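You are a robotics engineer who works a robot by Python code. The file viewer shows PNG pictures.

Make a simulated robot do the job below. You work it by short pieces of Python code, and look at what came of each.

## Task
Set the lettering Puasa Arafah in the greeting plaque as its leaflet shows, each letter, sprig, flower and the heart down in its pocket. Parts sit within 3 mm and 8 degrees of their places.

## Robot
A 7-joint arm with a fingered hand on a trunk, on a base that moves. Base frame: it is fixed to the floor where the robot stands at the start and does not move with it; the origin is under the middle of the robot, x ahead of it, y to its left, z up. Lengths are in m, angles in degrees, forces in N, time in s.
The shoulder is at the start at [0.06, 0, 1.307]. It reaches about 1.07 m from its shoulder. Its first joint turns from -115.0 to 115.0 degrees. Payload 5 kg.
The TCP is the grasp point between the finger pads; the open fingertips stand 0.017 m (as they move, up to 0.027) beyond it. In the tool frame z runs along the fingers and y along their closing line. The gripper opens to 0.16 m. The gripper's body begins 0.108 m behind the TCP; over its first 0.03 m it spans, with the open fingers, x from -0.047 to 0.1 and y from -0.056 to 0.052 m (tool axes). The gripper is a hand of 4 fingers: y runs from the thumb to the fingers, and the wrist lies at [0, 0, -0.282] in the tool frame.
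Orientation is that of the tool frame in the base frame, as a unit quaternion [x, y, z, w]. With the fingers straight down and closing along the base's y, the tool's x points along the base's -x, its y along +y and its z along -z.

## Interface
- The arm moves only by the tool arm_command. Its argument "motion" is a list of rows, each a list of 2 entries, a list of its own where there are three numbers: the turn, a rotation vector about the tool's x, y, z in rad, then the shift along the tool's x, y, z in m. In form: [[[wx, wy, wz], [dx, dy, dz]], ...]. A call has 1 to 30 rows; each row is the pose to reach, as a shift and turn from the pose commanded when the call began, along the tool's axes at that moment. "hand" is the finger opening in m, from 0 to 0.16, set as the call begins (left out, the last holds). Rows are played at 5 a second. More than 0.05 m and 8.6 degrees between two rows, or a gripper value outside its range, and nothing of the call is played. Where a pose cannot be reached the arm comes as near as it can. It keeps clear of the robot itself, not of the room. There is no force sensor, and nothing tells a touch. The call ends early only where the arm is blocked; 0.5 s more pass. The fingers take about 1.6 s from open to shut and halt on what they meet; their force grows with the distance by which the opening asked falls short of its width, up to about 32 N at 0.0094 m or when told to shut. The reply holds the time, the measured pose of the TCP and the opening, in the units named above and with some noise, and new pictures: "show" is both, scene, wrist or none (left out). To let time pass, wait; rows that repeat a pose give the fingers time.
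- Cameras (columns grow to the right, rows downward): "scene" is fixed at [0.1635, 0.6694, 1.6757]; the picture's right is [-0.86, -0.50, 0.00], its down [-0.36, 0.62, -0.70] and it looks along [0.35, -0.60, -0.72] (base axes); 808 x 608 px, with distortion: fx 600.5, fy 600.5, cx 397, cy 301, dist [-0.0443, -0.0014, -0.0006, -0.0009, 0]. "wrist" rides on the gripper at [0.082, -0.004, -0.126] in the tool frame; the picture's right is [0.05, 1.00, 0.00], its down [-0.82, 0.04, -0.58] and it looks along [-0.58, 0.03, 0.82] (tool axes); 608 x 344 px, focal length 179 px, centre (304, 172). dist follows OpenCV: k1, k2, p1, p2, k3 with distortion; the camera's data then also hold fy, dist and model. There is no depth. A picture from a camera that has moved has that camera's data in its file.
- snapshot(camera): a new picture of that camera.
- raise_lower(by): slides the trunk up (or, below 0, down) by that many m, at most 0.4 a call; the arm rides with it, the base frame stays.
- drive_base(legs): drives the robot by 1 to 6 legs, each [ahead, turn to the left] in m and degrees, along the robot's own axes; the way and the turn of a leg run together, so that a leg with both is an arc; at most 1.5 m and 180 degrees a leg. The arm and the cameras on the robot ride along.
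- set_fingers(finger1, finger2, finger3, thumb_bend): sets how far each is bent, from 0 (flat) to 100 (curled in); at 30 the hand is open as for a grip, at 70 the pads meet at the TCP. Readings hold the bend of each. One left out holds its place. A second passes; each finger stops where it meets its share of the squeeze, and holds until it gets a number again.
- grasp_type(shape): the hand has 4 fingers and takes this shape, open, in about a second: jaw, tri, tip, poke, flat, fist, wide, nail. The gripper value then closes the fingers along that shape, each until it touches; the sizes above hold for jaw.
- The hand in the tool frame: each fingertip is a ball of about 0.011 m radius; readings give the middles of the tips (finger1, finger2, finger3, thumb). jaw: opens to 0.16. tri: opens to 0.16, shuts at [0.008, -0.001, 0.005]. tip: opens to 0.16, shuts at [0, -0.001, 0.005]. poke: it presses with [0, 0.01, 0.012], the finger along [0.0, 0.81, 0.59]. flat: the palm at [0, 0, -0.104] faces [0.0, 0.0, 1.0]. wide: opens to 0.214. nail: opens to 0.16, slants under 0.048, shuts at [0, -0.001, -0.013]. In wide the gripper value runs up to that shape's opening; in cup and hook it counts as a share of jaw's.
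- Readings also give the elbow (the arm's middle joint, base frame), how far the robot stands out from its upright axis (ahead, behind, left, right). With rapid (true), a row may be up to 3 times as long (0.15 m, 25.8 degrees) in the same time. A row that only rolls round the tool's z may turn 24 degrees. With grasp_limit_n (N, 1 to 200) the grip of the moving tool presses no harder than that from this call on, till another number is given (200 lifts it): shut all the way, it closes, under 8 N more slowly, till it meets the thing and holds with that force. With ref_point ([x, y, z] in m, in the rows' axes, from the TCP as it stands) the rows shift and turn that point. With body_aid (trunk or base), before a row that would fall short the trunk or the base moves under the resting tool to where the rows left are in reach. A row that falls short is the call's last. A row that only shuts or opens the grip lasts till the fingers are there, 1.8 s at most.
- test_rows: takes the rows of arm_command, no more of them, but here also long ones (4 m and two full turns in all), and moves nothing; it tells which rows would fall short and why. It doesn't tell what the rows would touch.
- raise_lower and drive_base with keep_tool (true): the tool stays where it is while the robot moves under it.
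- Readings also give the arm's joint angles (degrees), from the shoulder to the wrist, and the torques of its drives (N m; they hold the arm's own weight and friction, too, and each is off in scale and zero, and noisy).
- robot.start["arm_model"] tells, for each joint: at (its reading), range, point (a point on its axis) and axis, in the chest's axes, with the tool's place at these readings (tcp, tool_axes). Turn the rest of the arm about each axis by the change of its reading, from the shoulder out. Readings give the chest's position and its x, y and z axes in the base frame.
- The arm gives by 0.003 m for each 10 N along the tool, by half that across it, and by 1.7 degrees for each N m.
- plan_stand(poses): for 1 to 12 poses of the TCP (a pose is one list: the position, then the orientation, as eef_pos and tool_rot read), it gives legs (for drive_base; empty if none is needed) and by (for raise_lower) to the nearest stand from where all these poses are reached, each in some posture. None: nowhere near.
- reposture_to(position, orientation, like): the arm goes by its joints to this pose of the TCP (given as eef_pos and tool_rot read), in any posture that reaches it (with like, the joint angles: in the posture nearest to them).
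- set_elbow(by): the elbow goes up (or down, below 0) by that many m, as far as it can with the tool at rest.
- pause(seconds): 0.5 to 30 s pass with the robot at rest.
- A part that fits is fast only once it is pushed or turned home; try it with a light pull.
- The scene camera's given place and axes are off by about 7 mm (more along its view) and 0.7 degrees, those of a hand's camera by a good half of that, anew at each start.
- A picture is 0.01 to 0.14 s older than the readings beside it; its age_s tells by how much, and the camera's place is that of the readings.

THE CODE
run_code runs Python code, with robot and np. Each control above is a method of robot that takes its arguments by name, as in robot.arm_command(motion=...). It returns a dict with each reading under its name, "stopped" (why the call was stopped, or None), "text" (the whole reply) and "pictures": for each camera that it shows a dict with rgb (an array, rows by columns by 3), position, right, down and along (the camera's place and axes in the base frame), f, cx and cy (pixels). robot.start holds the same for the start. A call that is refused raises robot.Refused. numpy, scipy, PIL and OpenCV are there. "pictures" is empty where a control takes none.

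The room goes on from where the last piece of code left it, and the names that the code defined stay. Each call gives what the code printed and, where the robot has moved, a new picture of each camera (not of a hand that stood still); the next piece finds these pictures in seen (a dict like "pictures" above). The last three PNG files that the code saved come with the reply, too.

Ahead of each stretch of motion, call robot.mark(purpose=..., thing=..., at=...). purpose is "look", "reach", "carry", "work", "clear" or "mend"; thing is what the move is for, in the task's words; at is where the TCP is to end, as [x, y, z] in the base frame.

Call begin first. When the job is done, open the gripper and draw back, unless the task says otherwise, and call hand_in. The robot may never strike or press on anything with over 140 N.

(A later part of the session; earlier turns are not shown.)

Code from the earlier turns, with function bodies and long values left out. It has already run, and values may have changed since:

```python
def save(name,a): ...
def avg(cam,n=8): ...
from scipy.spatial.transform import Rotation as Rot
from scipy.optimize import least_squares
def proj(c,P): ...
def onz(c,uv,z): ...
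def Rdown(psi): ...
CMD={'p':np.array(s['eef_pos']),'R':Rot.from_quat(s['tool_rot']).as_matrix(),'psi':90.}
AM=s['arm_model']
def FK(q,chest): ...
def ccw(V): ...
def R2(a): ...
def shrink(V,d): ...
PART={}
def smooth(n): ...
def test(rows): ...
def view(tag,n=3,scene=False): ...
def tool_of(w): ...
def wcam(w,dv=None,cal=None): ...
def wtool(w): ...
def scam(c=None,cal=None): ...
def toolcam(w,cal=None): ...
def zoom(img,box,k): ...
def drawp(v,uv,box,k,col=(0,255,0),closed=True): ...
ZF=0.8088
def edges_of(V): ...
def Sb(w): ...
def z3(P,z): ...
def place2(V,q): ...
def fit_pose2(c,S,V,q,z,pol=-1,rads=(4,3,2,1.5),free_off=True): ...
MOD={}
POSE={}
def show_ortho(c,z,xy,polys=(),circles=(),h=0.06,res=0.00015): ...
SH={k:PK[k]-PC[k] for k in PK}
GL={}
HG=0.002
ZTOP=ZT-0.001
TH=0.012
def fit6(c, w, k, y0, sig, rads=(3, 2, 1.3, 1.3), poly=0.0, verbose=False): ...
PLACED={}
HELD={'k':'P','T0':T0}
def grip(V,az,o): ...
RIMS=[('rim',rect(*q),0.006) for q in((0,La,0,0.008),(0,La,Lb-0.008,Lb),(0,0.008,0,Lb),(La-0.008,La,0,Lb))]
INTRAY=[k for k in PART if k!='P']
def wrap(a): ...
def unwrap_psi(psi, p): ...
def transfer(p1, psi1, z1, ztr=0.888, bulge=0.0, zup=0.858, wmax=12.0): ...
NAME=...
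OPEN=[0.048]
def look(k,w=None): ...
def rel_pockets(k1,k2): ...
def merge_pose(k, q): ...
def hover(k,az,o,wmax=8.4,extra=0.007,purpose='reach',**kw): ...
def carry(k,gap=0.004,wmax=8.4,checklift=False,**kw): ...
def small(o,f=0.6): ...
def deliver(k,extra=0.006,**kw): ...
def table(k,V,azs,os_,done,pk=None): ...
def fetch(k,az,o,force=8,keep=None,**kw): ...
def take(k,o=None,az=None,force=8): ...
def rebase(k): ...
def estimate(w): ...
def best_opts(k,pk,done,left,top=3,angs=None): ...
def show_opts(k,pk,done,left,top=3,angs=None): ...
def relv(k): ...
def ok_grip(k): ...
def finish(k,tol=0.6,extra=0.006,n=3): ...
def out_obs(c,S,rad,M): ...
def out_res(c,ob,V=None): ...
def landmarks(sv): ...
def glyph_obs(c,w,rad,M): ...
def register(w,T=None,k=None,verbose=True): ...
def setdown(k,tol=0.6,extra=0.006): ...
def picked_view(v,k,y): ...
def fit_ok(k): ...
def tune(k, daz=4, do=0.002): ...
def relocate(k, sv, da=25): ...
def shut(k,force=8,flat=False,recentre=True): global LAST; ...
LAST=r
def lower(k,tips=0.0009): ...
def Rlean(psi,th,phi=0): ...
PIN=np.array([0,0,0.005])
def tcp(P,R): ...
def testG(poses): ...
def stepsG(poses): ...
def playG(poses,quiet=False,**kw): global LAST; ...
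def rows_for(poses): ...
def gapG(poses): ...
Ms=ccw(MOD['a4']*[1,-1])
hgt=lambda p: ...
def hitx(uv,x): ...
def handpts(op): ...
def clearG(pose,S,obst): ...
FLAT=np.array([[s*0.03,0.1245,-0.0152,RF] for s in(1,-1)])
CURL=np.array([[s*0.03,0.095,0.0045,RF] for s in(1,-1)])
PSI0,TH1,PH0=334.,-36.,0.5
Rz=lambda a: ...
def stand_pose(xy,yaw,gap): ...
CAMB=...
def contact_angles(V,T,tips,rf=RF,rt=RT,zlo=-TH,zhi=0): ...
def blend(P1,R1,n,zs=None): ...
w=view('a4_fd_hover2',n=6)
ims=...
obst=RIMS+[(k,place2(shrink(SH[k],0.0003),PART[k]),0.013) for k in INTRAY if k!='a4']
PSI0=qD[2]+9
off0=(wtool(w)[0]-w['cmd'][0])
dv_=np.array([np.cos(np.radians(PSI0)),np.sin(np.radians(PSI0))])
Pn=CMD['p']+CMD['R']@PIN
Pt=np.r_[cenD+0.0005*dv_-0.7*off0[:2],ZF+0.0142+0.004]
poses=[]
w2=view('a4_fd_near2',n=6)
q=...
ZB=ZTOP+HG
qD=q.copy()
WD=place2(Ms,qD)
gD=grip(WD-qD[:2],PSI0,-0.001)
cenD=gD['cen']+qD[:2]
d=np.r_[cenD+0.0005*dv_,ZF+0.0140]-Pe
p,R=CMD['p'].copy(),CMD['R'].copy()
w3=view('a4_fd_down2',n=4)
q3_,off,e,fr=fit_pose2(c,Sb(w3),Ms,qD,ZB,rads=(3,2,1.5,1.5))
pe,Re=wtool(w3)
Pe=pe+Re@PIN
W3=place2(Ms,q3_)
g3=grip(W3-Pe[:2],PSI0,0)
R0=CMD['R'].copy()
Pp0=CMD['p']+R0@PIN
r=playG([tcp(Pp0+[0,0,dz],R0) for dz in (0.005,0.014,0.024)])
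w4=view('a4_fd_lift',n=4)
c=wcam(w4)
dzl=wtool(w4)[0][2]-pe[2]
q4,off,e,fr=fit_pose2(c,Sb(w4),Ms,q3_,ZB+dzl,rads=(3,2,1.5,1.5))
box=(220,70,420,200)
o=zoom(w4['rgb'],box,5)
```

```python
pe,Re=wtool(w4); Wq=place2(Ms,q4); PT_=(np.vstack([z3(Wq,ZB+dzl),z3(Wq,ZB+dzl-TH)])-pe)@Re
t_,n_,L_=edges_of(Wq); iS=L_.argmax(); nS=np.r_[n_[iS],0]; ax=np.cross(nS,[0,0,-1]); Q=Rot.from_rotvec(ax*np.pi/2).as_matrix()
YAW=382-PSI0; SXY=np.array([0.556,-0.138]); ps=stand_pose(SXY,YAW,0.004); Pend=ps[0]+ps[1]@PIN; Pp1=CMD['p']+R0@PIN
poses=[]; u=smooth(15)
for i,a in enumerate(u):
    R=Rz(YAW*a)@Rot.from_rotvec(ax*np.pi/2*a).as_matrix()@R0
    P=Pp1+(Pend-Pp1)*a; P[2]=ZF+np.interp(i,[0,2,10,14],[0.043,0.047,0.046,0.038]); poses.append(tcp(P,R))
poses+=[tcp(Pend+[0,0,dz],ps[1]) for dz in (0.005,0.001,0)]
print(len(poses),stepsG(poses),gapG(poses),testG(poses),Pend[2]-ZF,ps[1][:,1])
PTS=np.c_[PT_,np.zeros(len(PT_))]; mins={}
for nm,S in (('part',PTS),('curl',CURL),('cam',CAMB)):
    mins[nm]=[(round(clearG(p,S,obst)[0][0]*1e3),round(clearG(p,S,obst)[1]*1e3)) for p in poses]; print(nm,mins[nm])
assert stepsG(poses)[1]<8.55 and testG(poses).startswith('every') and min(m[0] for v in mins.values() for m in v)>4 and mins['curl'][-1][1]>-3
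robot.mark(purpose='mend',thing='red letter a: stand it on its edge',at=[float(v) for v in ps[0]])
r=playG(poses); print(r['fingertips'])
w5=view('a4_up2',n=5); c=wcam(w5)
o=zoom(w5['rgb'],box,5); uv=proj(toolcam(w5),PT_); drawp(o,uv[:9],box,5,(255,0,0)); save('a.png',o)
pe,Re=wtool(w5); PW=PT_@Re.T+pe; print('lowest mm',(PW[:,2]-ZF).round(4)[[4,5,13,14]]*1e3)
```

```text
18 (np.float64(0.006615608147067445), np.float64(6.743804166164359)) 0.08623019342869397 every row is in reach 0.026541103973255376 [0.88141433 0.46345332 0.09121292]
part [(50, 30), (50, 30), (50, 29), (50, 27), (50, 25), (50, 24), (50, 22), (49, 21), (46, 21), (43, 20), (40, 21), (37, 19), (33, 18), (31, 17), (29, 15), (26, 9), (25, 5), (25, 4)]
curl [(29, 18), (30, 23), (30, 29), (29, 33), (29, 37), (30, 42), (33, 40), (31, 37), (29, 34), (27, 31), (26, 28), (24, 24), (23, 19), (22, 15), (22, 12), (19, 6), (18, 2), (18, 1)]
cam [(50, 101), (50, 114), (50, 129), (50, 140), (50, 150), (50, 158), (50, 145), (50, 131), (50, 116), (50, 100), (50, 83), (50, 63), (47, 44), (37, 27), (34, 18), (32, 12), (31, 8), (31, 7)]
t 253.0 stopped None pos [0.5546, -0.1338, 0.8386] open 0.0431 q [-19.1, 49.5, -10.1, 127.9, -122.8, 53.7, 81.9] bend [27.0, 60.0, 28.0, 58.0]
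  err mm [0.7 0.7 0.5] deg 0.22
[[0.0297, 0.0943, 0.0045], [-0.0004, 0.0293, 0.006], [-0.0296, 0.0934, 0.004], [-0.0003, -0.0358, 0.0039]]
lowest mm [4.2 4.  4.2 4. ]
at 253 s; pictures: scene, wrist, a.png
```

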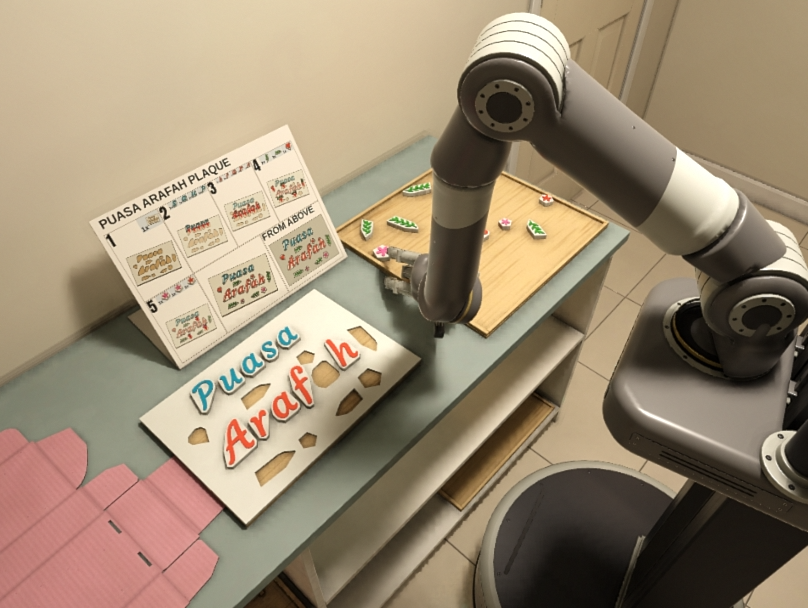

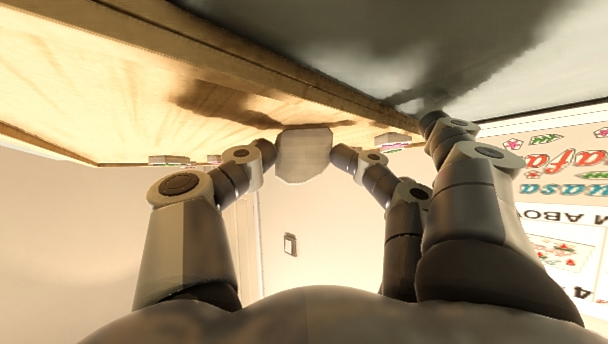

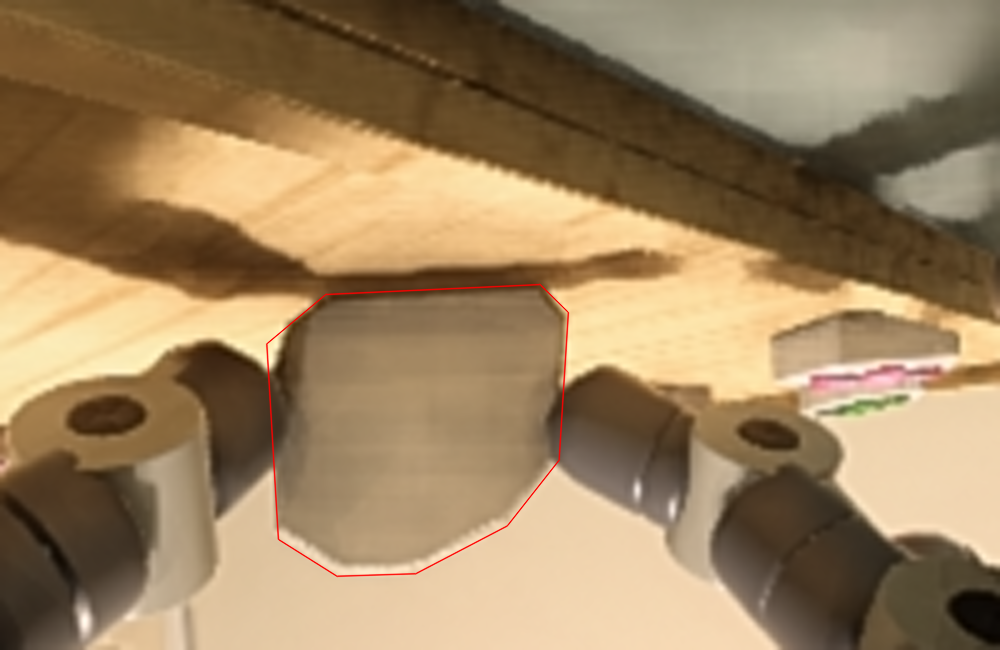

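```python
p,R=CMD['p'].copy(),CMD['R'].copy()
r=playG([(p-[0,0,0.0028],R),(p-[0,0,0.0042],R)])
w6=view('a4_stand',n=3); pe,Re=wtool(w6) if wcam(w6) else None; PW=PT_@Re.T+pe; print('lowest mm',(PW[:,2]-ZF).round(4)[[4,5,13,14]]*1e3)
assert (PW[:,2].min()-ZF)<0.0015 and r['opening']>0.04
OPEN[0]=0.060; r=playG([(CMD['p'],CMD['R'])],hand=OPEN[0]); print(r['fingertips'])
w7=view('a4_standing',n=5); c=wcam(w7)
o=zoom(w7['rgb'],box,5); drawp(o,proj(c,PW)[:9],box,5,(255,0,0)); o1=zoom(w6['rgb'],box,5); drawp(o1,proj(wcam(w6),PW)[:9],box,5,(255,0,0)); save('a.png',small(np.vstack([o1,o]),0.8))
```

```text
t 253.5 stopped None pos [0.5541, -0.1334, 0.8329] open 0.0431 q [-19.0, 50.1, -10.0, 127.6, -123.1, 53.9, 82.3] bend [27.0, 60.0, 28.0, 58.0]
  err mm [ 0.2  1.1 -1. ] deg 0.22
lowest mm [-0.7 -0.8 -0.7 -0.8]
t 255.0 stopped None pos [0.5542, -0.1334, 0.8328] open 0.059 q [-19.0, 50.1, -10.0, 127.6, -123.2, 53.8, 82.4] bend [2.0, 55.0, 2.0, 55.0]
  err mm [ 0.3  1.1 -1.1] deg 0.22
[[0.03, 0.1239, -0.0136], [0.0005, 0.0397, 0.0058], [-0.0301, 0.1236, -0.0138], [-0.0002, -0.042, 0.0033]]
at 255 s; pictures: scene, wrist, a.png
```

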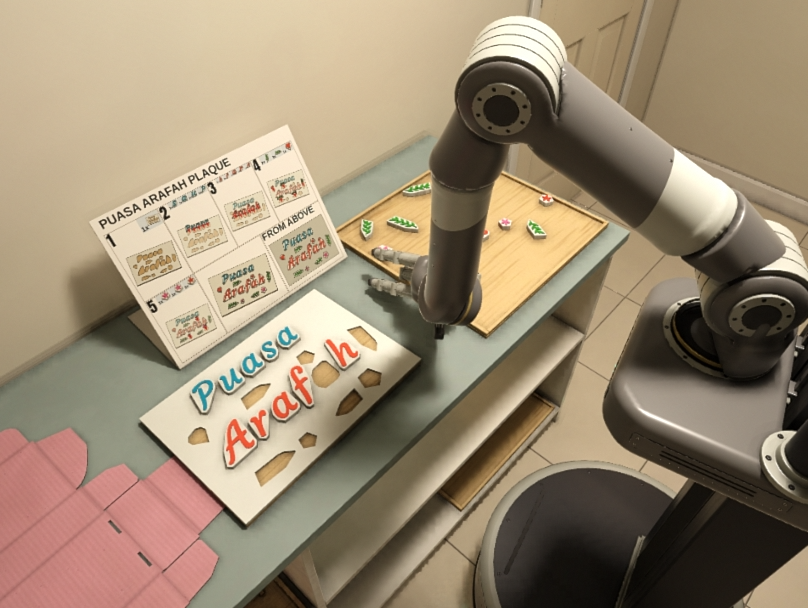

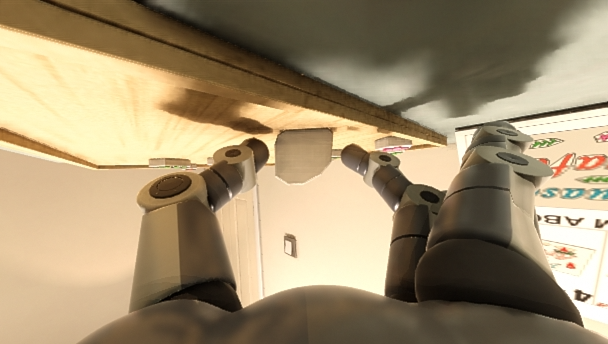

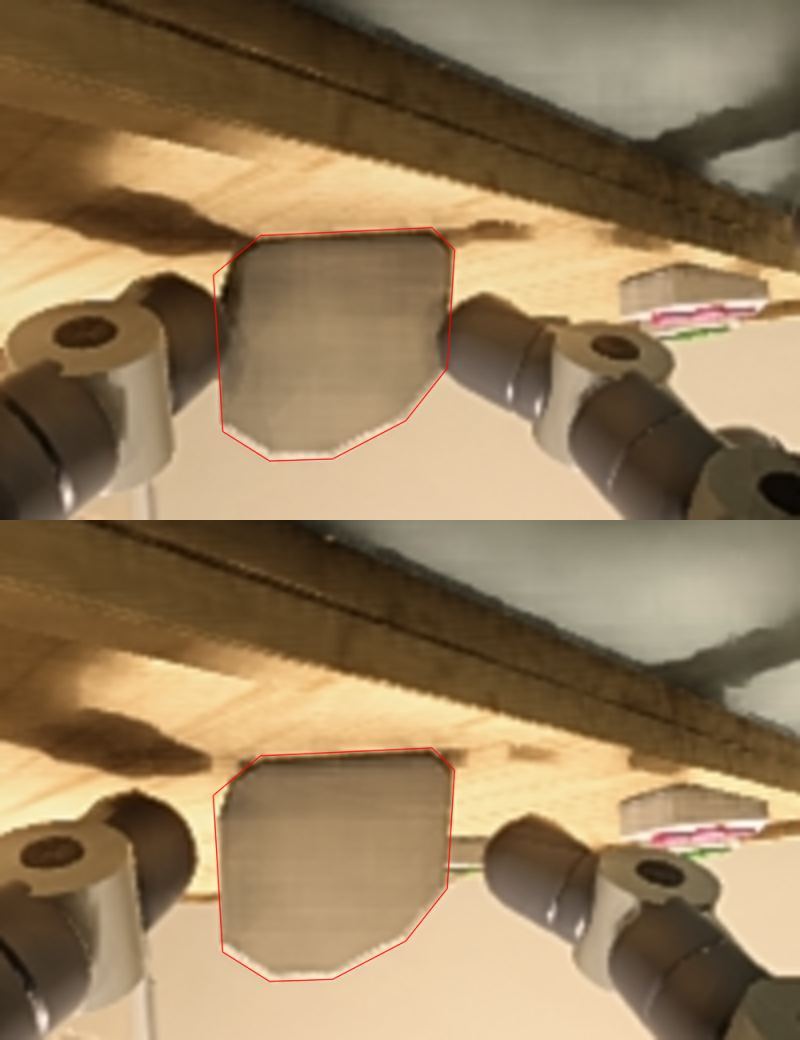

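```python
Rs=CMD['R'].copy(); Ps=CMD['p']+Rs@PIN
nG=(PW[9:].mean(0)-PW[:9].mean(0)); nG/=np.linalg.norm(nG)      # from the back to the glyph side
pe,Re=wtool(w7); Pe=pe+Re@PIN; depth=(Pe-PW[:9].mean(0))@nG; print('pinch depth from the back face mm',depth*1e3,nG)
P2=Ps+nG*(0.0075-depth)-Rs[:,1]*0.001+[0,0,0.001]
poses=[]
for a in smooth(14):
    poses.append(tcp(Ps+(P2-Ps)*a+[0,0,0.002*min(1,4*a,4*(1-a))],Rs@Rot.from_euler('y',89*a,degrees=True).as_matrix()))
print(stepsG(poses),gapG(poses),testG(poses),poses[-1][1][:,2])
for nm,S in (('flat',FLAT),('cam',CAMB),('tips',handpts(0.06))): print(nm,[(round(clearG(p,S,obst)[0][0]*1e3),round(clearG(p,S,obst)[1]*1e3)) for p in poses])
assert stepsG(poses)[1]<8.55 and testG(poses).startswith('every') and min(clearG(p,FLAT,obst)[0][0] for p in poses)>0.003
robot.mark(purpose='mend',thing='red letter a: regrip it from the other side',at=[float(v) for v in poses[-1][0]])
r=playG(poses)
w8=view('a4_regrip',n=6); c=wcam(w8)
o=zoom(w8['rgb'],box,5); uv=proj(c,PW); drawp(o,uv[:9],box,5,(255,0,0)); drawp(o,uv[9:],box,5,(0,0,255)); save('a.png',o)
```

```text
pinch depth from the back face mm -0.2737098996031756 [ 0.45602701 -0.8899659   0.0002742 ]
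(np.float64(0.0015803928383488148), np.float64(7.177419354838728)) 0.07740762709951671 every row is in reach [-0.20046432  0.54188743 -0.81619365]
flat [(50, 13), (50, 17), (50, 22), (50, 27), (50, 32), (46, 36), (42, 41), (37, 45), (33, 43), (28, 39), (23, 35), (18, 30), (14, 26), (12, 23)]
cam [(31, 10), (36, 26), (48, 46), (50, 64), (50, 82), (50, 99), (50, 114), (50, 128), (50, 132), (50, 122), (50, 110), (50, 96), (50, 84), (50, 77)]
tips [(14, 7), (15, 7), (16, 8), (16, 9), (17, 9), (17, 9), (17, 9), (18, 9), (18, 9), (18, 9), (18, 9), (18, 8), (18, 8), (18, 7)]
t 258.5 stopped None pos [0.5601, -0.1487, 0.8361] open 0.059 q [53.9, 66.1, 39.9, 81.9, -36.0, 80.2, -69.9] bend [2.0, 55.0, 1.0, 55.0]
  err mm [ 0.4 -0.6  0.1] deg 0.24
at 258 s; pictures: scene, wrist, a.png
```

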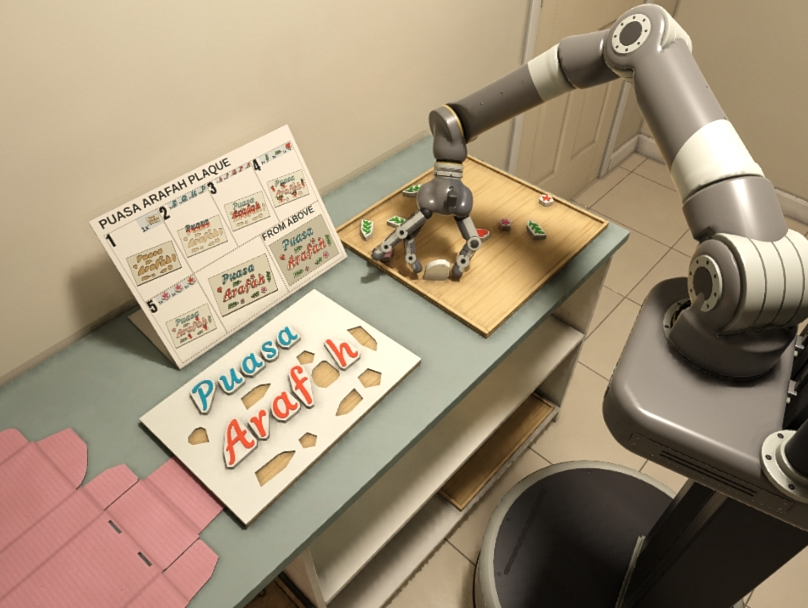

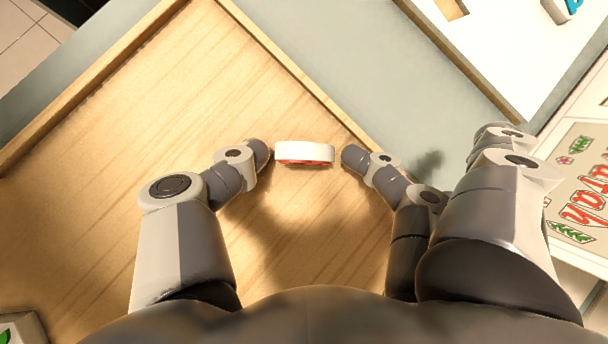

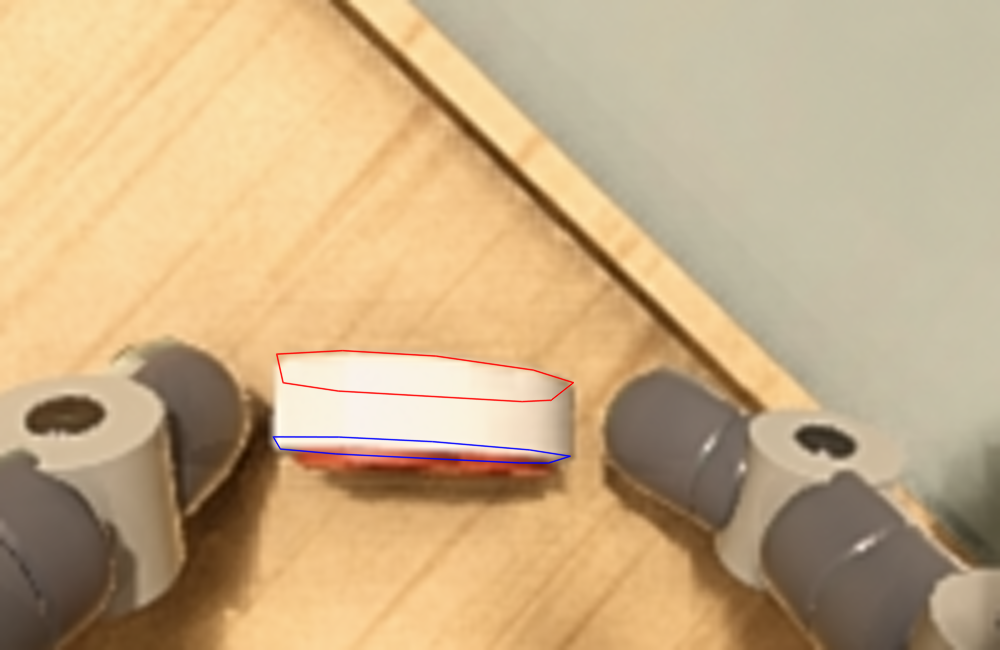

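```python
pe,Re=wtool(w8); PW2=PW+nG*0.001; PW2[:,2]+=ZF-PW2[:,2].min(); PT2=(PW2-pe)@Re; PT2[:,1]-=0; PTS=np.c_[PT2,np.zeros(len(PT2))]
R1=CMD['R'].copy(); P1=CMD['p']+R1@PIN; LXY=np.array([0.548,-0.192]); YAW2=-50
def Rlay(a): return Rz(YAW2*a)@R1@Rot.from_euler('y',-60*a,degrees=True).as_matrix()
Rl=Rlay(1); lows=[((S[:,:3]-PIN)@Rl.T)[:,2]-S[:,3] for S in (PTS,CURL,handpts(0.0435))]; lows=[l.min() for l in lows]; print('lowest under the pinch',np.round(np.array(lows)*1e3,1))
Hl=max(-lows[0]+0.0005,-lows[1]+0.003,-lows[2]+0.003); Pl=np.r_[LXY,ZF+Hl]; print('H',Hl)
poses=[tcp(P1+[0,0,dz],R1) for dz in (0.005,0.014)]
for i,a in enumerate(smooth(12)):
    P=P1+(Pl-P1)*a; P[2]=ZF+np.interp(i,[0,2,7,11],[0.044,0.047,0.044,0.031]); poses.append(tcp(P,Rlay(a)))
poses+=[tcp(Pl+[0,0,dz],Rl) for dz in (0.005,0.001,0)]
print(stepsG(poses),gapG(poses),testG(poses+[tcp(Pl+[0,0,0.05],Rdown(p_)) for p_ in (340,400,460,515)]+[tcp(Pl+[-0.005,0.005,-0.006],Rdown(515))])); mins={}
for nm,S in (('part',PTS),('curl',CURL),('cam',CAMB)):
    mins[nm]=[(round(clearG(p,S,obst)[0][0]*1e3),round(clearG(p,S,obst)[1]*1e3)) for p in poses]; print(nm,mins[nm])
assert stepsG(poses)[1]<8.55 and testG(poses).startswith('every') and min(m[0] for v in mins.values() for m in v)>2
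robot.mark(purpose='mend',thing='red letter a: lay it down face up',at=[float(v) for v in poses[-1][0]])
OPEN[0]=0; r=playG([(CMD['p'],CMD['R'])],hand=0.0,grasp_limit_n=8); print(r['fingertips'])
assert 0.040<r['opening']<0.049
r=playG(poses)
w9=view('a4_lay',n=4); c=wcam(w9)
o=zoom(w9['rgb'],box,5); uv=proj(toolcam(w9),PT2); drawp(o,uv[:9],box,5,(255,0,0)); drawp(o,uv[9:],box,5,(0,0,255)); save('a.png',o)
pe,Re=wtool(w9); print('lowest mm',((PT2@Re.T+pe)[:,2].min()-ZF)*1e3)
```

```text
lowest under the pinch [-18.1 -14.  -14.9]
H 0.0186471674389433
(np.float64(0.009000000000000008), np.float64(7.83826792213097)) 0.07977257944641172 every row is in reach
part [(26, 5), (28, 14), (34, 21), (40, 22), (48, 23), (50, 22), (50, 22), (50, 22), (50, 22), (50, 22), (50, 20), (50, 18), (50, 15), (50, 13), (50, 6), (50, 2), (50, 1)]
curl [(4, 10), (13, 19), (20, 26), (20, 30), (25, 34), (30, 37), (37, 39), (40, 41), (35, 43), (34, 39), (32, 33), (33, 27), (37, 21), (40, 17), (38, 10), (36, 6), (36, 5)]
cam [(50, 82), (50, 91), (50, 103), (50, 114), (50, 127), (50, 136), (50, 145), (50, 152), (50, 151), (50, 139), (50, 124), (50, 108), (50, 94), (50, 86), (50, 78), (50, 74), (50, 73)]
t 260.0 stopped None pos [0.5602, -0.1487, 0.836] open 0.0436 q [53.9, 66.1, 39.9, 82.0, -36.0, 80.1, -69.8] bend [12.0, 60.0, 14.0, 59.0]
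  err mm [ 0.5 -0.6  0. ] deg 0.18
[[0.03, 0.1117, -0.0051], [-0.0001, 0.0325, 0.0057], [-0.0306, 0.1092, -0.0013], [-0.0003, -0.0357, 0.0034]]
t 263.8 stopped None pos [0.5494, -0.1906, 0.8321] open 0.0435 q [2.3, 44.8, -6.7, 107.7, -48.3, 41.3, 38.1] bend [28.0, 60.0, 18.0, 59.0]
  err mm [ 1.  -0.7  0.3] deg 0.15
lowest mm 0.45526408026264065
at 264 s; pictures: scene, wrist, a.png
```

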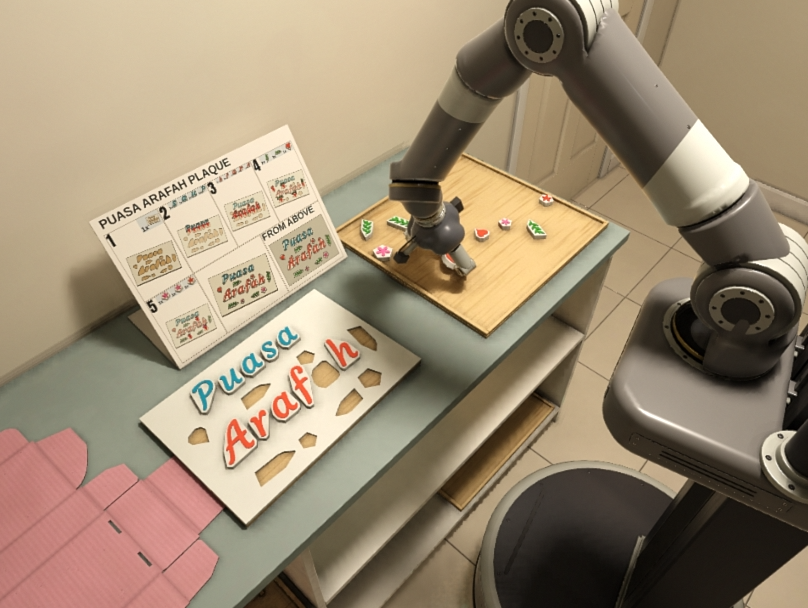

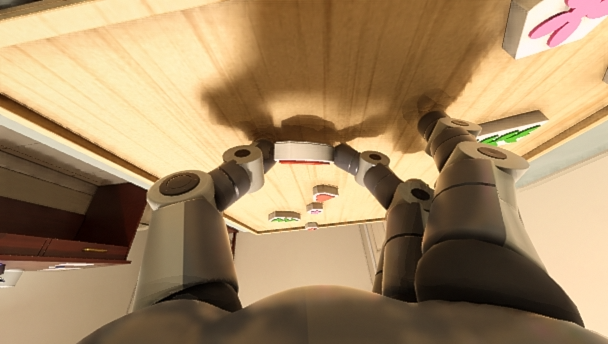

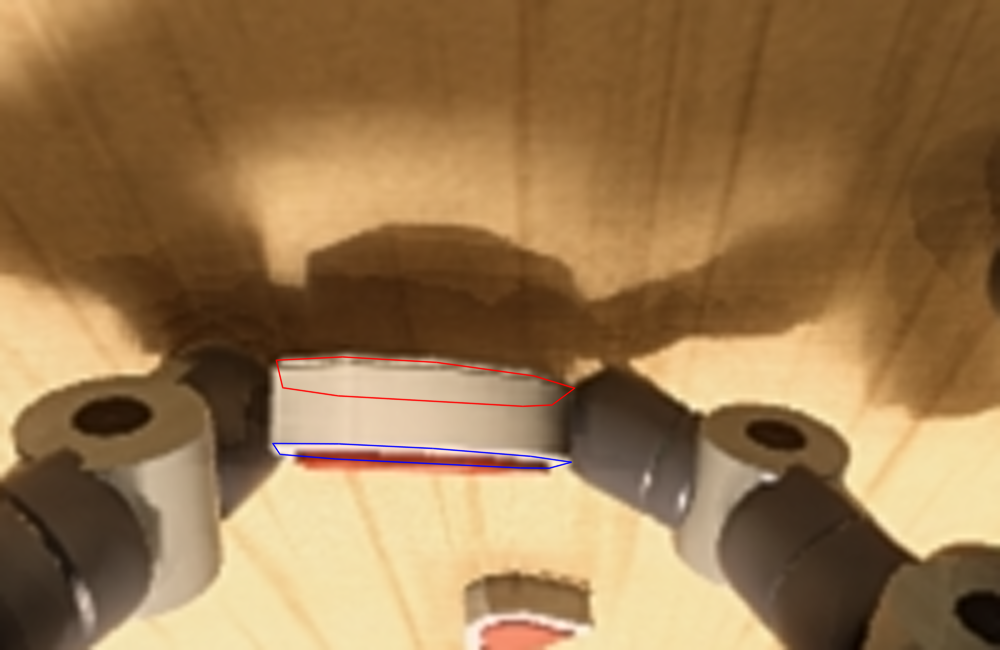

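```python
OPEN[0]=0.0565; r=playG([(CMD['p'],CMD['R'])],hand=OPEN[0])
w10=view('a4_laid',n=4); c=wcam(w10); save('a.png',zoom(w10['rgb']*1.2,box,5))
```

```text
t 265.2 stopped None pos [0.5494, -0.1905, 0.8324] open 0.0596 q [2.4, 44.8, -6.6, 107.7, -48.3, 41.4, 37.9] bend [2.0, 56.0, 2.0, 54.0]
  err mm [ 1.  -0.6  0.6] deg 0.04
at 265 s; pictures: scene, wrist, a.png
```

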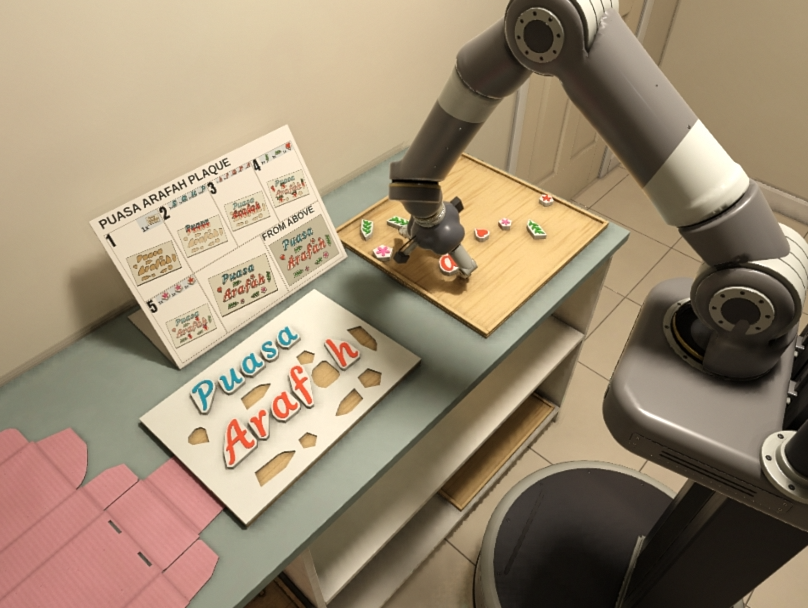

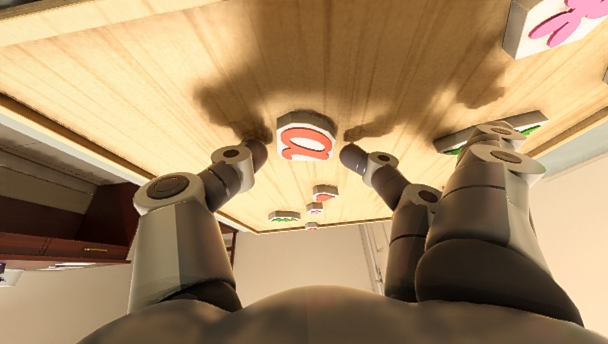

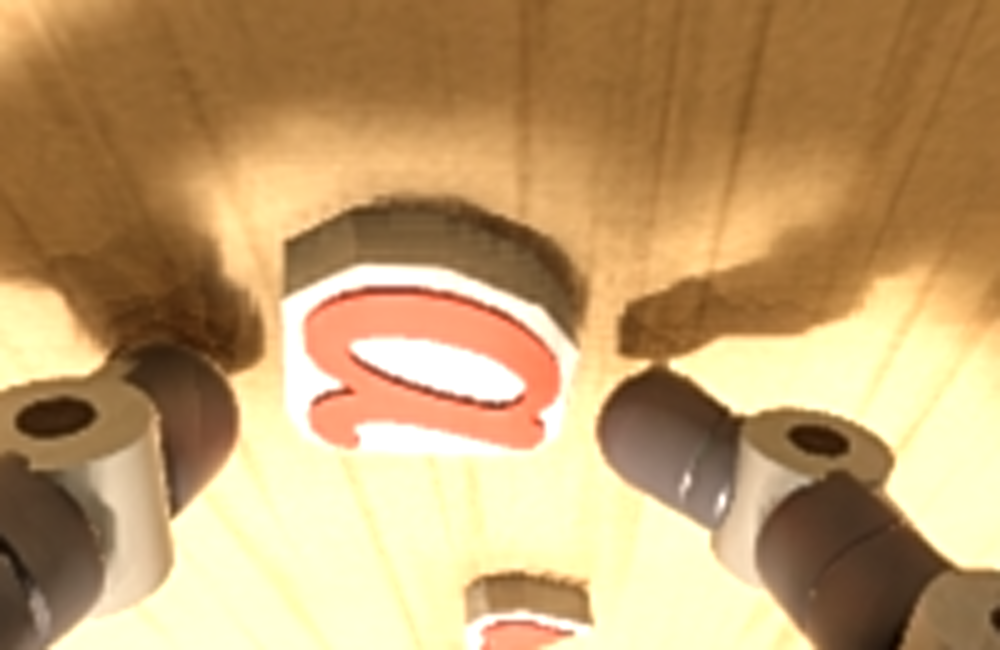

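```python
best=None
for a0 in (334,340,346):
    for dxy in ((0,0),(0.003,0.006),(0.002,0.003),(0.004,0.009)):
        y,sd,e,fr=fit6(c,w10,'a4',np.r_[LXY+dxy,ZTOP,a0,0,0],np.array([.01,.01,0.0003,10,.01,.01]),rads=(5,3,2,1.3))
        if best is None or e/fr**3<best[0]: best=(e/fr**3,y,e,fr)
print(best); qa=best[1][[0,1,3]]; assert best[2]<0.35
qa[2]=wrap(qa[2]); PART['a4']=qa.copy(); POSE['a4']=qa.copy()
table('a4',ccw(MOD['a4']),[168,170,172],[-0.002,0,0.002],list(PLACED))
k='a4'; az,o_=170,-0.001; g=grip(ccw(MOD[k]),az,o_); c1=qa[:2]+R2(qa[2])@g['cen']; psi=unwrap_psi(az+qa[2],c1); print(psi,CMD['psi'])
HELD.clear(); HELD.update(k=k,az=az,o=o_,op=g['w']+0.007,sym=0,g=g)
Rn=CMD['R'].copy(); Pn=CMD['p']+Rn@PIN; psn=CMD['psi']; Ph=np.r_[c1,0.867]
poses=[tcp(Pn+[0,0,dz],Rn) for dz in (0.005,0.014)]
Rres=Rdown(psn).T@Rn; rv=Rot.from_matrix(Rres).as_rotvec()
for a,dp in ((0.22,3),(0.46,8),(0.70,13),(0.88,20),(1,27.5)):
    P=Pn+(Ph-Pn)*a; P[2]=Pn[2]+0.014+(Ph[2]-Pn[2]-0.014)*min(1,a*1.5); poses.append(tcp(P,Rdown(psn+dp)@Rot.from_rotvec(rv*(1-a)).as_matrix()))
print(stepsG(poses))
for a in smooth(10): poses.append(tcp(Ph,Rdown(psn+27.5+(psi-psn-27.5)*a)))
print(stepsG(poses),gapG(poses),testG(poses))
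robot.mark(purpose='reach',thing=NAME[k],at=[c1[0],c1[1],0.827])
r=playG(poses); CMD['psi']=float(psi); CMD['R']=Rdown(psi)
w=view(k+'_hover',n=5); wcam(w); HELD['hover']=w; OLD4=(MOD[k].copy(),GL[k])
save('a.png',small(look(k),0.75)); landmarks(avg('scene',4)); print(fit_ok(k)); tune(k)
```

```text
(np.float64(0.17837133139491493), array([  0.550568  ,  -0.18905517,   0.8213081 , 346.24034837,  -0.00011552,  -0.00003594]), np.float64(0.176811241165694), np.float64(0.9970760233918129))
168 o-2 ang  6 sk 1 w48 m15/6 c50/4/50 | o+0 ang  6 sk 1 w48 m13/8 c50/6/50 | o+2 ang  6 sk 1 w48 m11/10 c50/8/50
170 o-2 ang  4 sk 0 w48 m14/5 c50/3/50 | o+0 ang  4 sk 0 w48 m12/7 c50/5/50 | o+2 ang  4 sk 0 w49 m10/9 c50/7/50
172 o-2 ang  7 sk 1 w48 m12/3 c50/2/50 | o+0 ang  7 sk 1 w48 m10/5 c50/4/50 | o+2 ang  7 sk 1 w49 m8/7 c50/6/50
516.2403483726096 337.73568211767054
(np.float64(0.009450233103848966), np.float64(8.54714028264851))
(np.float64(0.009450233103848966), np.float64(17.976745982730872)) 0.11283632629098436 every row is in reach
t 269.1 stopped None pos [0.554, -0.1874, 0.8721] open 0.0556 q [56.9, 48.2, 46.6, 107.0, -62.5, 54.5, -155.3] bend [3.0, 56.0, 2.0, 56.0]
  err mm [2.5 1.  0.1] deg 0.19
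a4 pose [  0.5506  -0.1887 -13.5469] vs scene mm [0.  0.3] clearance 0.29 res 0.18 0.16 n 9
  normals [ 167. -137. -104.  -46.   -6.   28.   52.   74.  110.] len [32.9 12.  36.9  6.6 24.6 14.1 15.  13.6 13.1]
  grip ang 4.4 skew 0.4 w 48.2 m [14.   6.4] open 56.5 clear (0.05, '') spare (np.float64(0.03196286607236388), 'rim')
True
  tuned az 171 o -1.0 ang 4.0 clear 50.0/3.3
at 269 s; pictures: scene, wrist, a.png
```

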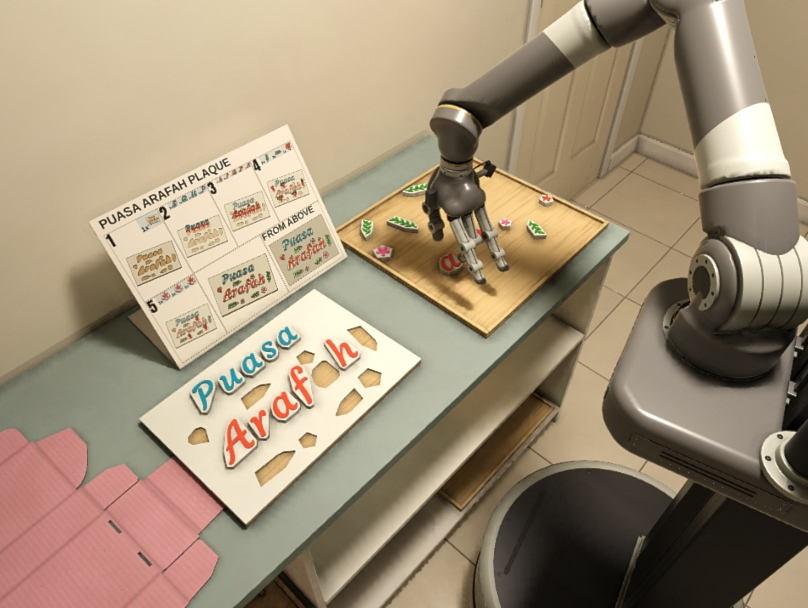

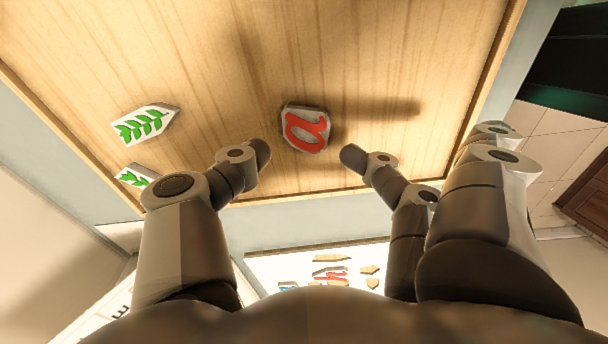

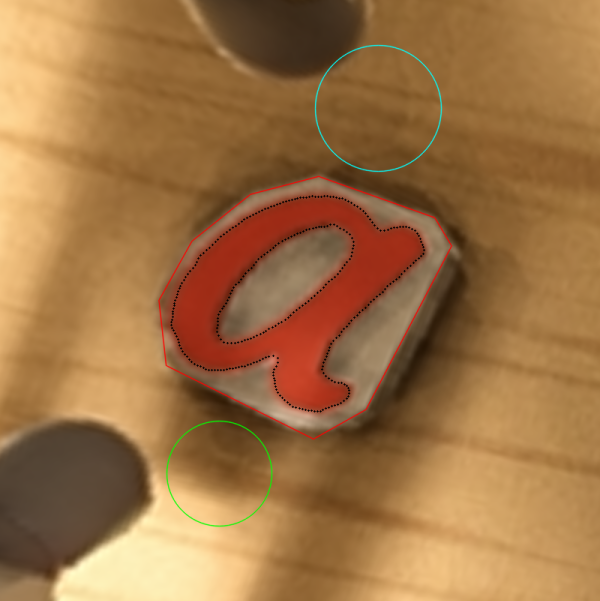

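```python
ok=take('a4',o=0.0,az=170.5,force=8); print(ok, ok and ok_grip('a4'), LAST['eef_pos'])
print(contact_angles(MOD['a4'],HELD['T'],LAST['fingertips']))
```

```text
grip ang 3.7 w 48.3 m [12.7  7.1]
t 270.4 stopped None pos [0.551, -0.1891, 0.8271] open 0.0556 q [55.2, 52.9, 43.6, 106.8, -66.5, 50.6, -151.3] bend [3.0, 56.0, 2.0, 56.0]
  at grip in tool mm [-0.39  0.06  5.75] yaw 99.64 tilt(x,y) [0.06 0.08] moved mm [ 0.16  0.06 -0.29] 0.1 res 0.2 0.99
  pinch now: ang 3.9 skew 0.2 m [12.4  7.6], off-centre -0.5 mm
t 271.3 stopped None pos [0.5507, -0.1887, 0.8271] open 0.0438 q [55.2, 52.9, 43.7, 106.8, -66.5, 50.5, -151.2] bend [4.0, 58.0, 2.0, 60.0]
  shut: width 48.3 reads 0.0438 tips [0.0001, 0.0338, 0.0053] [0.0, -0.0345, 0.0041] 
   d mm [ 0.48  1.3  -0.39] deg [0.24 1.18 0.45] sd [0.13 0.04 0.21 0.35 0.29 0.18] res 0.18 ok 0.99
True True [0.5507, -0.1887, 0.8271]
ang  4.1 dz  0.2 pen  2.1 m 12.6 | ang  6.2 dz  1.1 pen  1.1 m  6.8
at 271 s; pictures: scene, wrist, b.png
```

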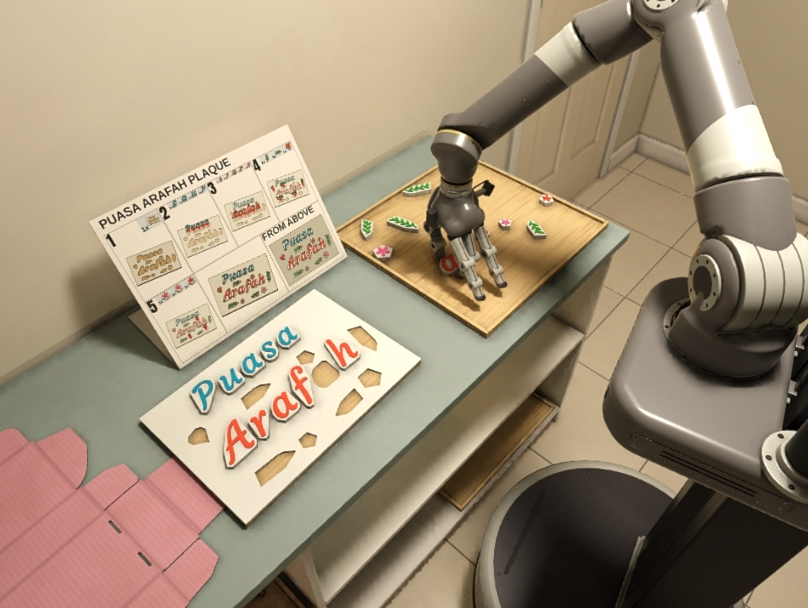

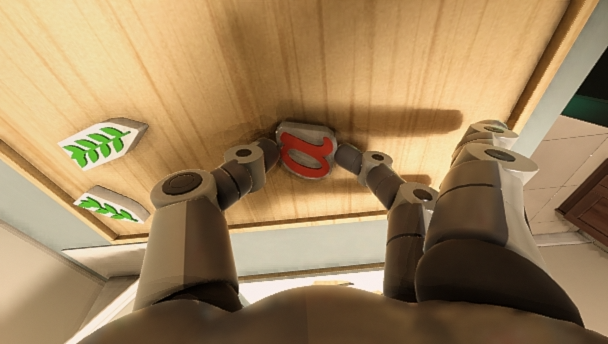

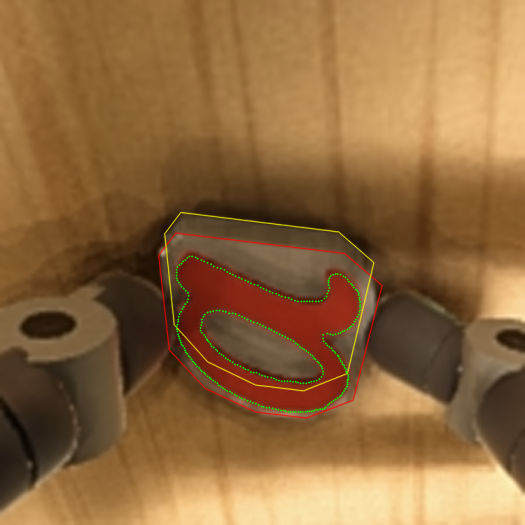

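```python
rebase('a4'); deliver('a4',extra=0.005,ztr=0.872)
```

```text
rebased 339 of 343 d mm [0.26 1.31 0.  ] deg [0.   0.   0.11] sd [0.04 0.04 0.01 0.01 0.01 0.14] res 0.19 ok 0.99
rows 20 leaflet gap 0.147 every row is in reach psi 517 -> 530
t 275.8 stopped None pos [0.6105, 0.1785, 0.8364] open 0.0 q [15.3, 58.5, 47.3, 95.4, -69.5, 60.2, -132.1] bend [27.0, 71.0, 26.0, 70.0]
Traceback (most recent call last):
  File "code111", line 1, in <module>
    rebase('a4'); deliver('a4',extra=0.005,ztr=0.872)
                  ~~~~~~~^^^^^^^^^^^^^^^^^^^^^^^^^^^^
  File "code56", line 10, in deliver
    o=carry(k,**kw); INTRAY.remove(k)
  File "code55", line 13, in carry
    r=play(rows); assert not r['stopped'] and abs(r['opening']-w0)<0.004,'lost'
                         ^^^^^^^^^^^^^^^^^^^^^^^^^^^^^^^^^^^^^^^^^^^^^^^
AssertionError: lost
at 276 s; pictures: scene, wrist
```

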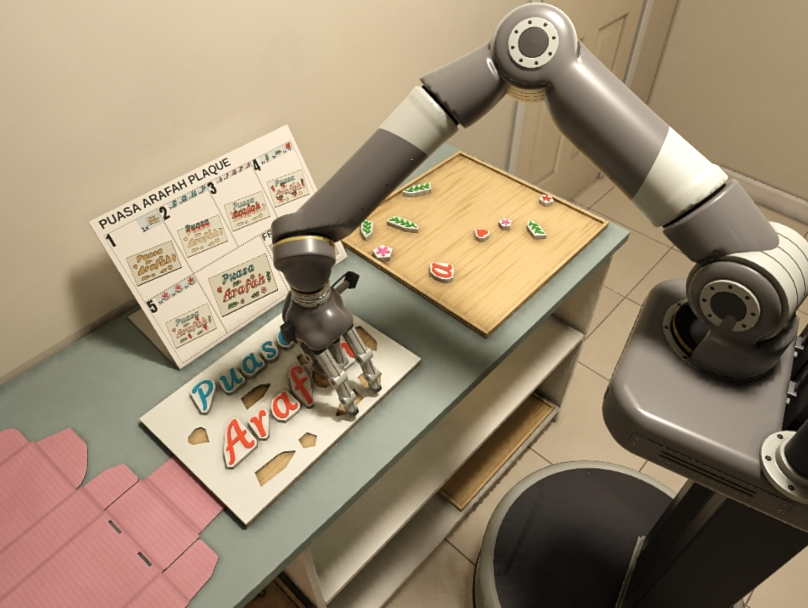

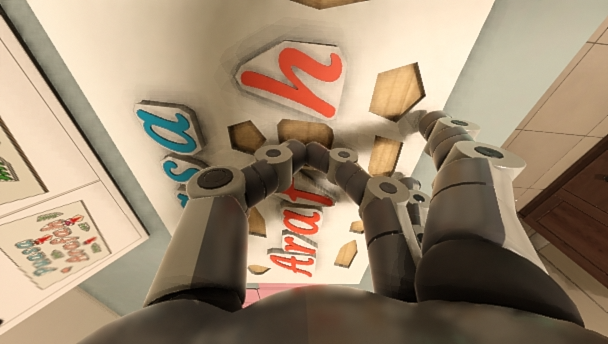

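```python
sv=avg('scene',8); cs=scam(sv); best=None
xy0=onz(cs,np.array([441.,270.]),ZTOP)[:2]; print(xy0)
for a0 in range(-60,61,10):
    y,sd,e,fr=fit6(cs,sv,'a4',np.r_[xy0,ZTOP,a0,0,0],np.array([.01,.01,0.0001,20,.01,.01]),rads=(3,2,1.3))
    if best is None or e/fr**3<best[0]: best=(e/fr**3,y,e,fr)
print(best); qa=best[1][[0,1,3]]
o=show_ortho(cs,ZTOP,qa[:2],[(place2(MOD['a4'],qa),(255,0,0))],h=0.06,res=0.0002); save('a.png',o)
for k in INTRAY:
    if k not in ('a4','sp4','sp2'): print(k,relocate(k,sv),PART[k])
```

```text
[ 0.55485895 -0.15804489]
(np.float64(0.15250194929065325), array([ 0.55371585, -0.15971829,  0.82114172, 36.43177035,  0.00066031,  0.00025375]), np.float64(0.1485353370002299), np.float64(0.9912536443148688))
heart (array([  0.53457052,  -0.31038766, 164.        ]), 0.9999213218688965) [  0.53457052  -0.31038766 164.        ]
flr (array([   0.45699679,   -0.50390682, -136.        ]), 0.9997939467430115) [   0.45699679   -0.50390682 -136.        ]
fls (array([ 0.50424514, -0.37242571, -8.        ]), 0.9997958540916443) [ 0.50424514 -0.37242571 -8.        ]
flb (array([  0.69084858,  -0.14730488, 138.        ]), 0.9998418688774109) [  0.69076  -0.14763 136.18   ]
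sp1 (array([ 0.43811574, -0.38617017, 59.        ]), 0.9872764348983765) [ 0.43811574 -0.38617017 59.        ]
sp3 (array([  0.70317403,  -0.25382616, -76.        ]), 0.9986991882324219) [  0.7038712   -0.25425616 -75.8656274 ]
at 276 s; pictures: a.png
```

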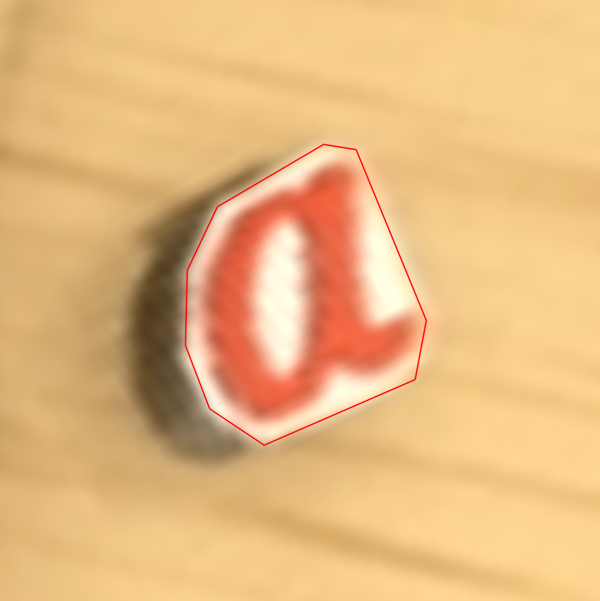

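```python
PART['a4']=qa.copy(); POSE['a4']=qa.copy()
chest=np.array(LAST['chest position']); RG=np.array(AM['range'])
def IK(p,R,q0,q3):
    def rf(u):
        q=np.r_[u[:2],q3,u[2:]]; P,Rr,_=FK(q,chest); return np.r_[(P-p)*100,Rot.from_matrix(Rr@R.T).as_rotvec()*30]
    so=least_squares(rf,np.r_[q0[:2],q0[3:]]); q=np.r_[so.x[:2],q3,so.x[2:]]; return q,so.cost,FK(q,chest)[2][3]
q0=np.array([55.2,52.9,43.7,106.8,-66.5,50.5,-151.2])
for q3 in (44,55,65,75,85,95):
    q0,cst,el=IK(np.r_[qa[:2],0.827],Rdown(566),q0,q3); print(q0.round(0),round(cst,4),el.round(2))
for ps_ in (566,206):
    rows=transfer(qa[:2],ps_,0.872,wmax=8.4); print(ps_,len(rows),test(np.vstack([rows,[[*qa[:2],0.827,ps_]]])))
show_opts('a4','a4',list(PLACED),INTRAY,top=6)
```

```text
[  53.   52.   44.  108.  -67.   50. -196.] 0.0 [ 0.28 -0.24  1.38]
[  60.   60.   55.  108.  -81.   60. -193.] 0.0 [ 0.26 -0.28  1.34]
[  66.   69.   65.  108.  -95.   72. -192.] 0.0 [ 0.24 -0.32  1.29]
[  70.   80.   75.  108. -111.   87. -196.] 0.0 [ 0.22 -0.35  1.22]
[  73.   94.   85.  108. -128.  105. -203.] 0.0 [ 0.21 -0.36  1.14]
[  73.  108.   95.  108. -149.  125. -216.] 0.0 [ 0.21 -0.34  1.05]
566 14 would fall short: row 11, 12, 13, 14, 15 (row 11: joint 7 at its end (1 is at the shoulder); short by 0.034 m and 4.0 degrees; another posture of the arm reaches the last pose; with body_aid the robot looks for a place from which the rows are in reach)
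206 49 every row is in reach
  a4>a4 c3.3 a36 az309 o0 ang6 w61 m3/0 rel 3>-69 clr 48rim 1h 5flb 3a2
  a4>a4 c3.9 a36 az171 o0 ang3 w48 m13/8 rel -134>152 clr 24rim 4f 50 50
  a4>a4 c4.2 a36 az351 o0 ang4 w48 m7/13 rel 45>-27 clr 23rim 6f 3flb -5a2
  a4>a4 c9.9 a36 az132 o-2 ang3 w61 m0/0 rel -173>113 clr 47rim 2h 22rim 19f
  a4>a4 c16.3 a36 az258 o-2 ang3 w47 m12/2 rel -47>-120 clr 18rim -9f 31heart 13h
  a4>a4 c17.3 a36 az231 o-2 ang1 w47 m0/7 rel -74>-147 clr 12rim -9f 26heart 17h
at 276 s; pictures: scene, wrist
```

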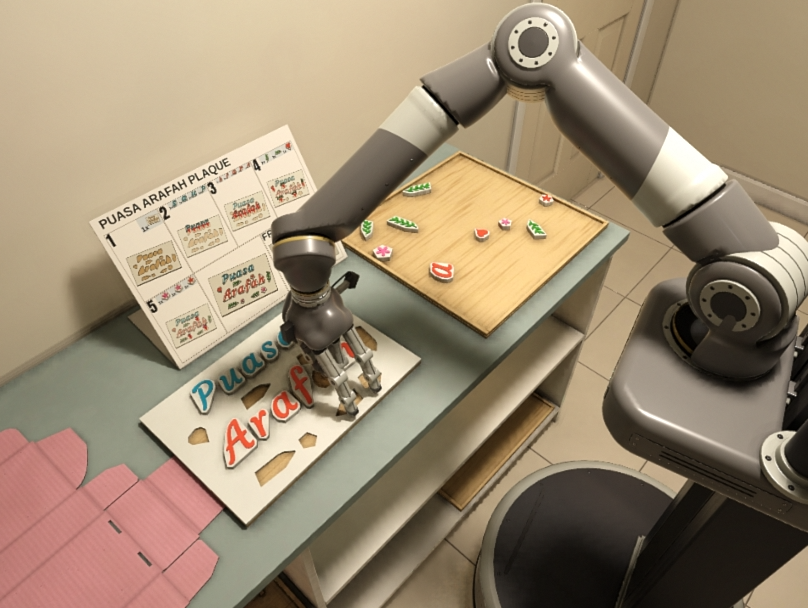

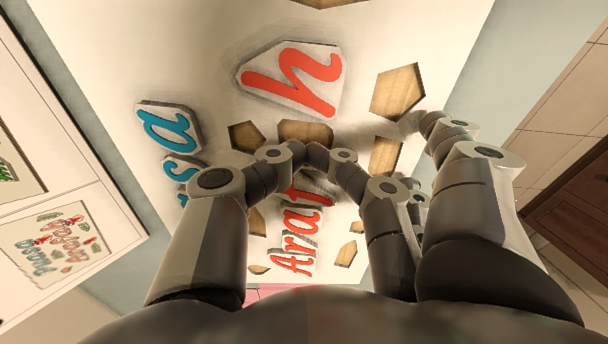

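```python
w=fetch('a4',170.5,0.0,purpose='mend',ztr=0.876)
print(fit_ok('a4'), CMD['psi'])
```

```text
rows 49 leaflet gap 0.097 every row is in reach psi 530 -> 207
t 286.6 stopped None pos [0.554, -0.1592, 0.8711] open 0.0552 q [9.0, 37.3, -11.0, 108.4, 1.3, 41.2, 114.8] bend [2.0, 56.0, 1.0, 56.0]
a4 pose [ 0.5536 -0.1608 35.7101] vs scene mm [-0.2 -1.1] clearance 0.35 res 0.23 0.2 n 9
  normals [ 168. -134. -105.  -60.   -6.   32.   50.   76.  110.] len [33.4 11.8 34.7  7.6 25.9 12.7 16.8 12.2 13.3]
  grip ang 4.4 skew 0.4 w 48.1 m [13.3  8. ] open 55.3 clear (np.float64(0.025367965506522434), 'rim') spare (0.05, '')
True 206.93177034795855
at 287 s; pictures: scene, wrist, a.png
```

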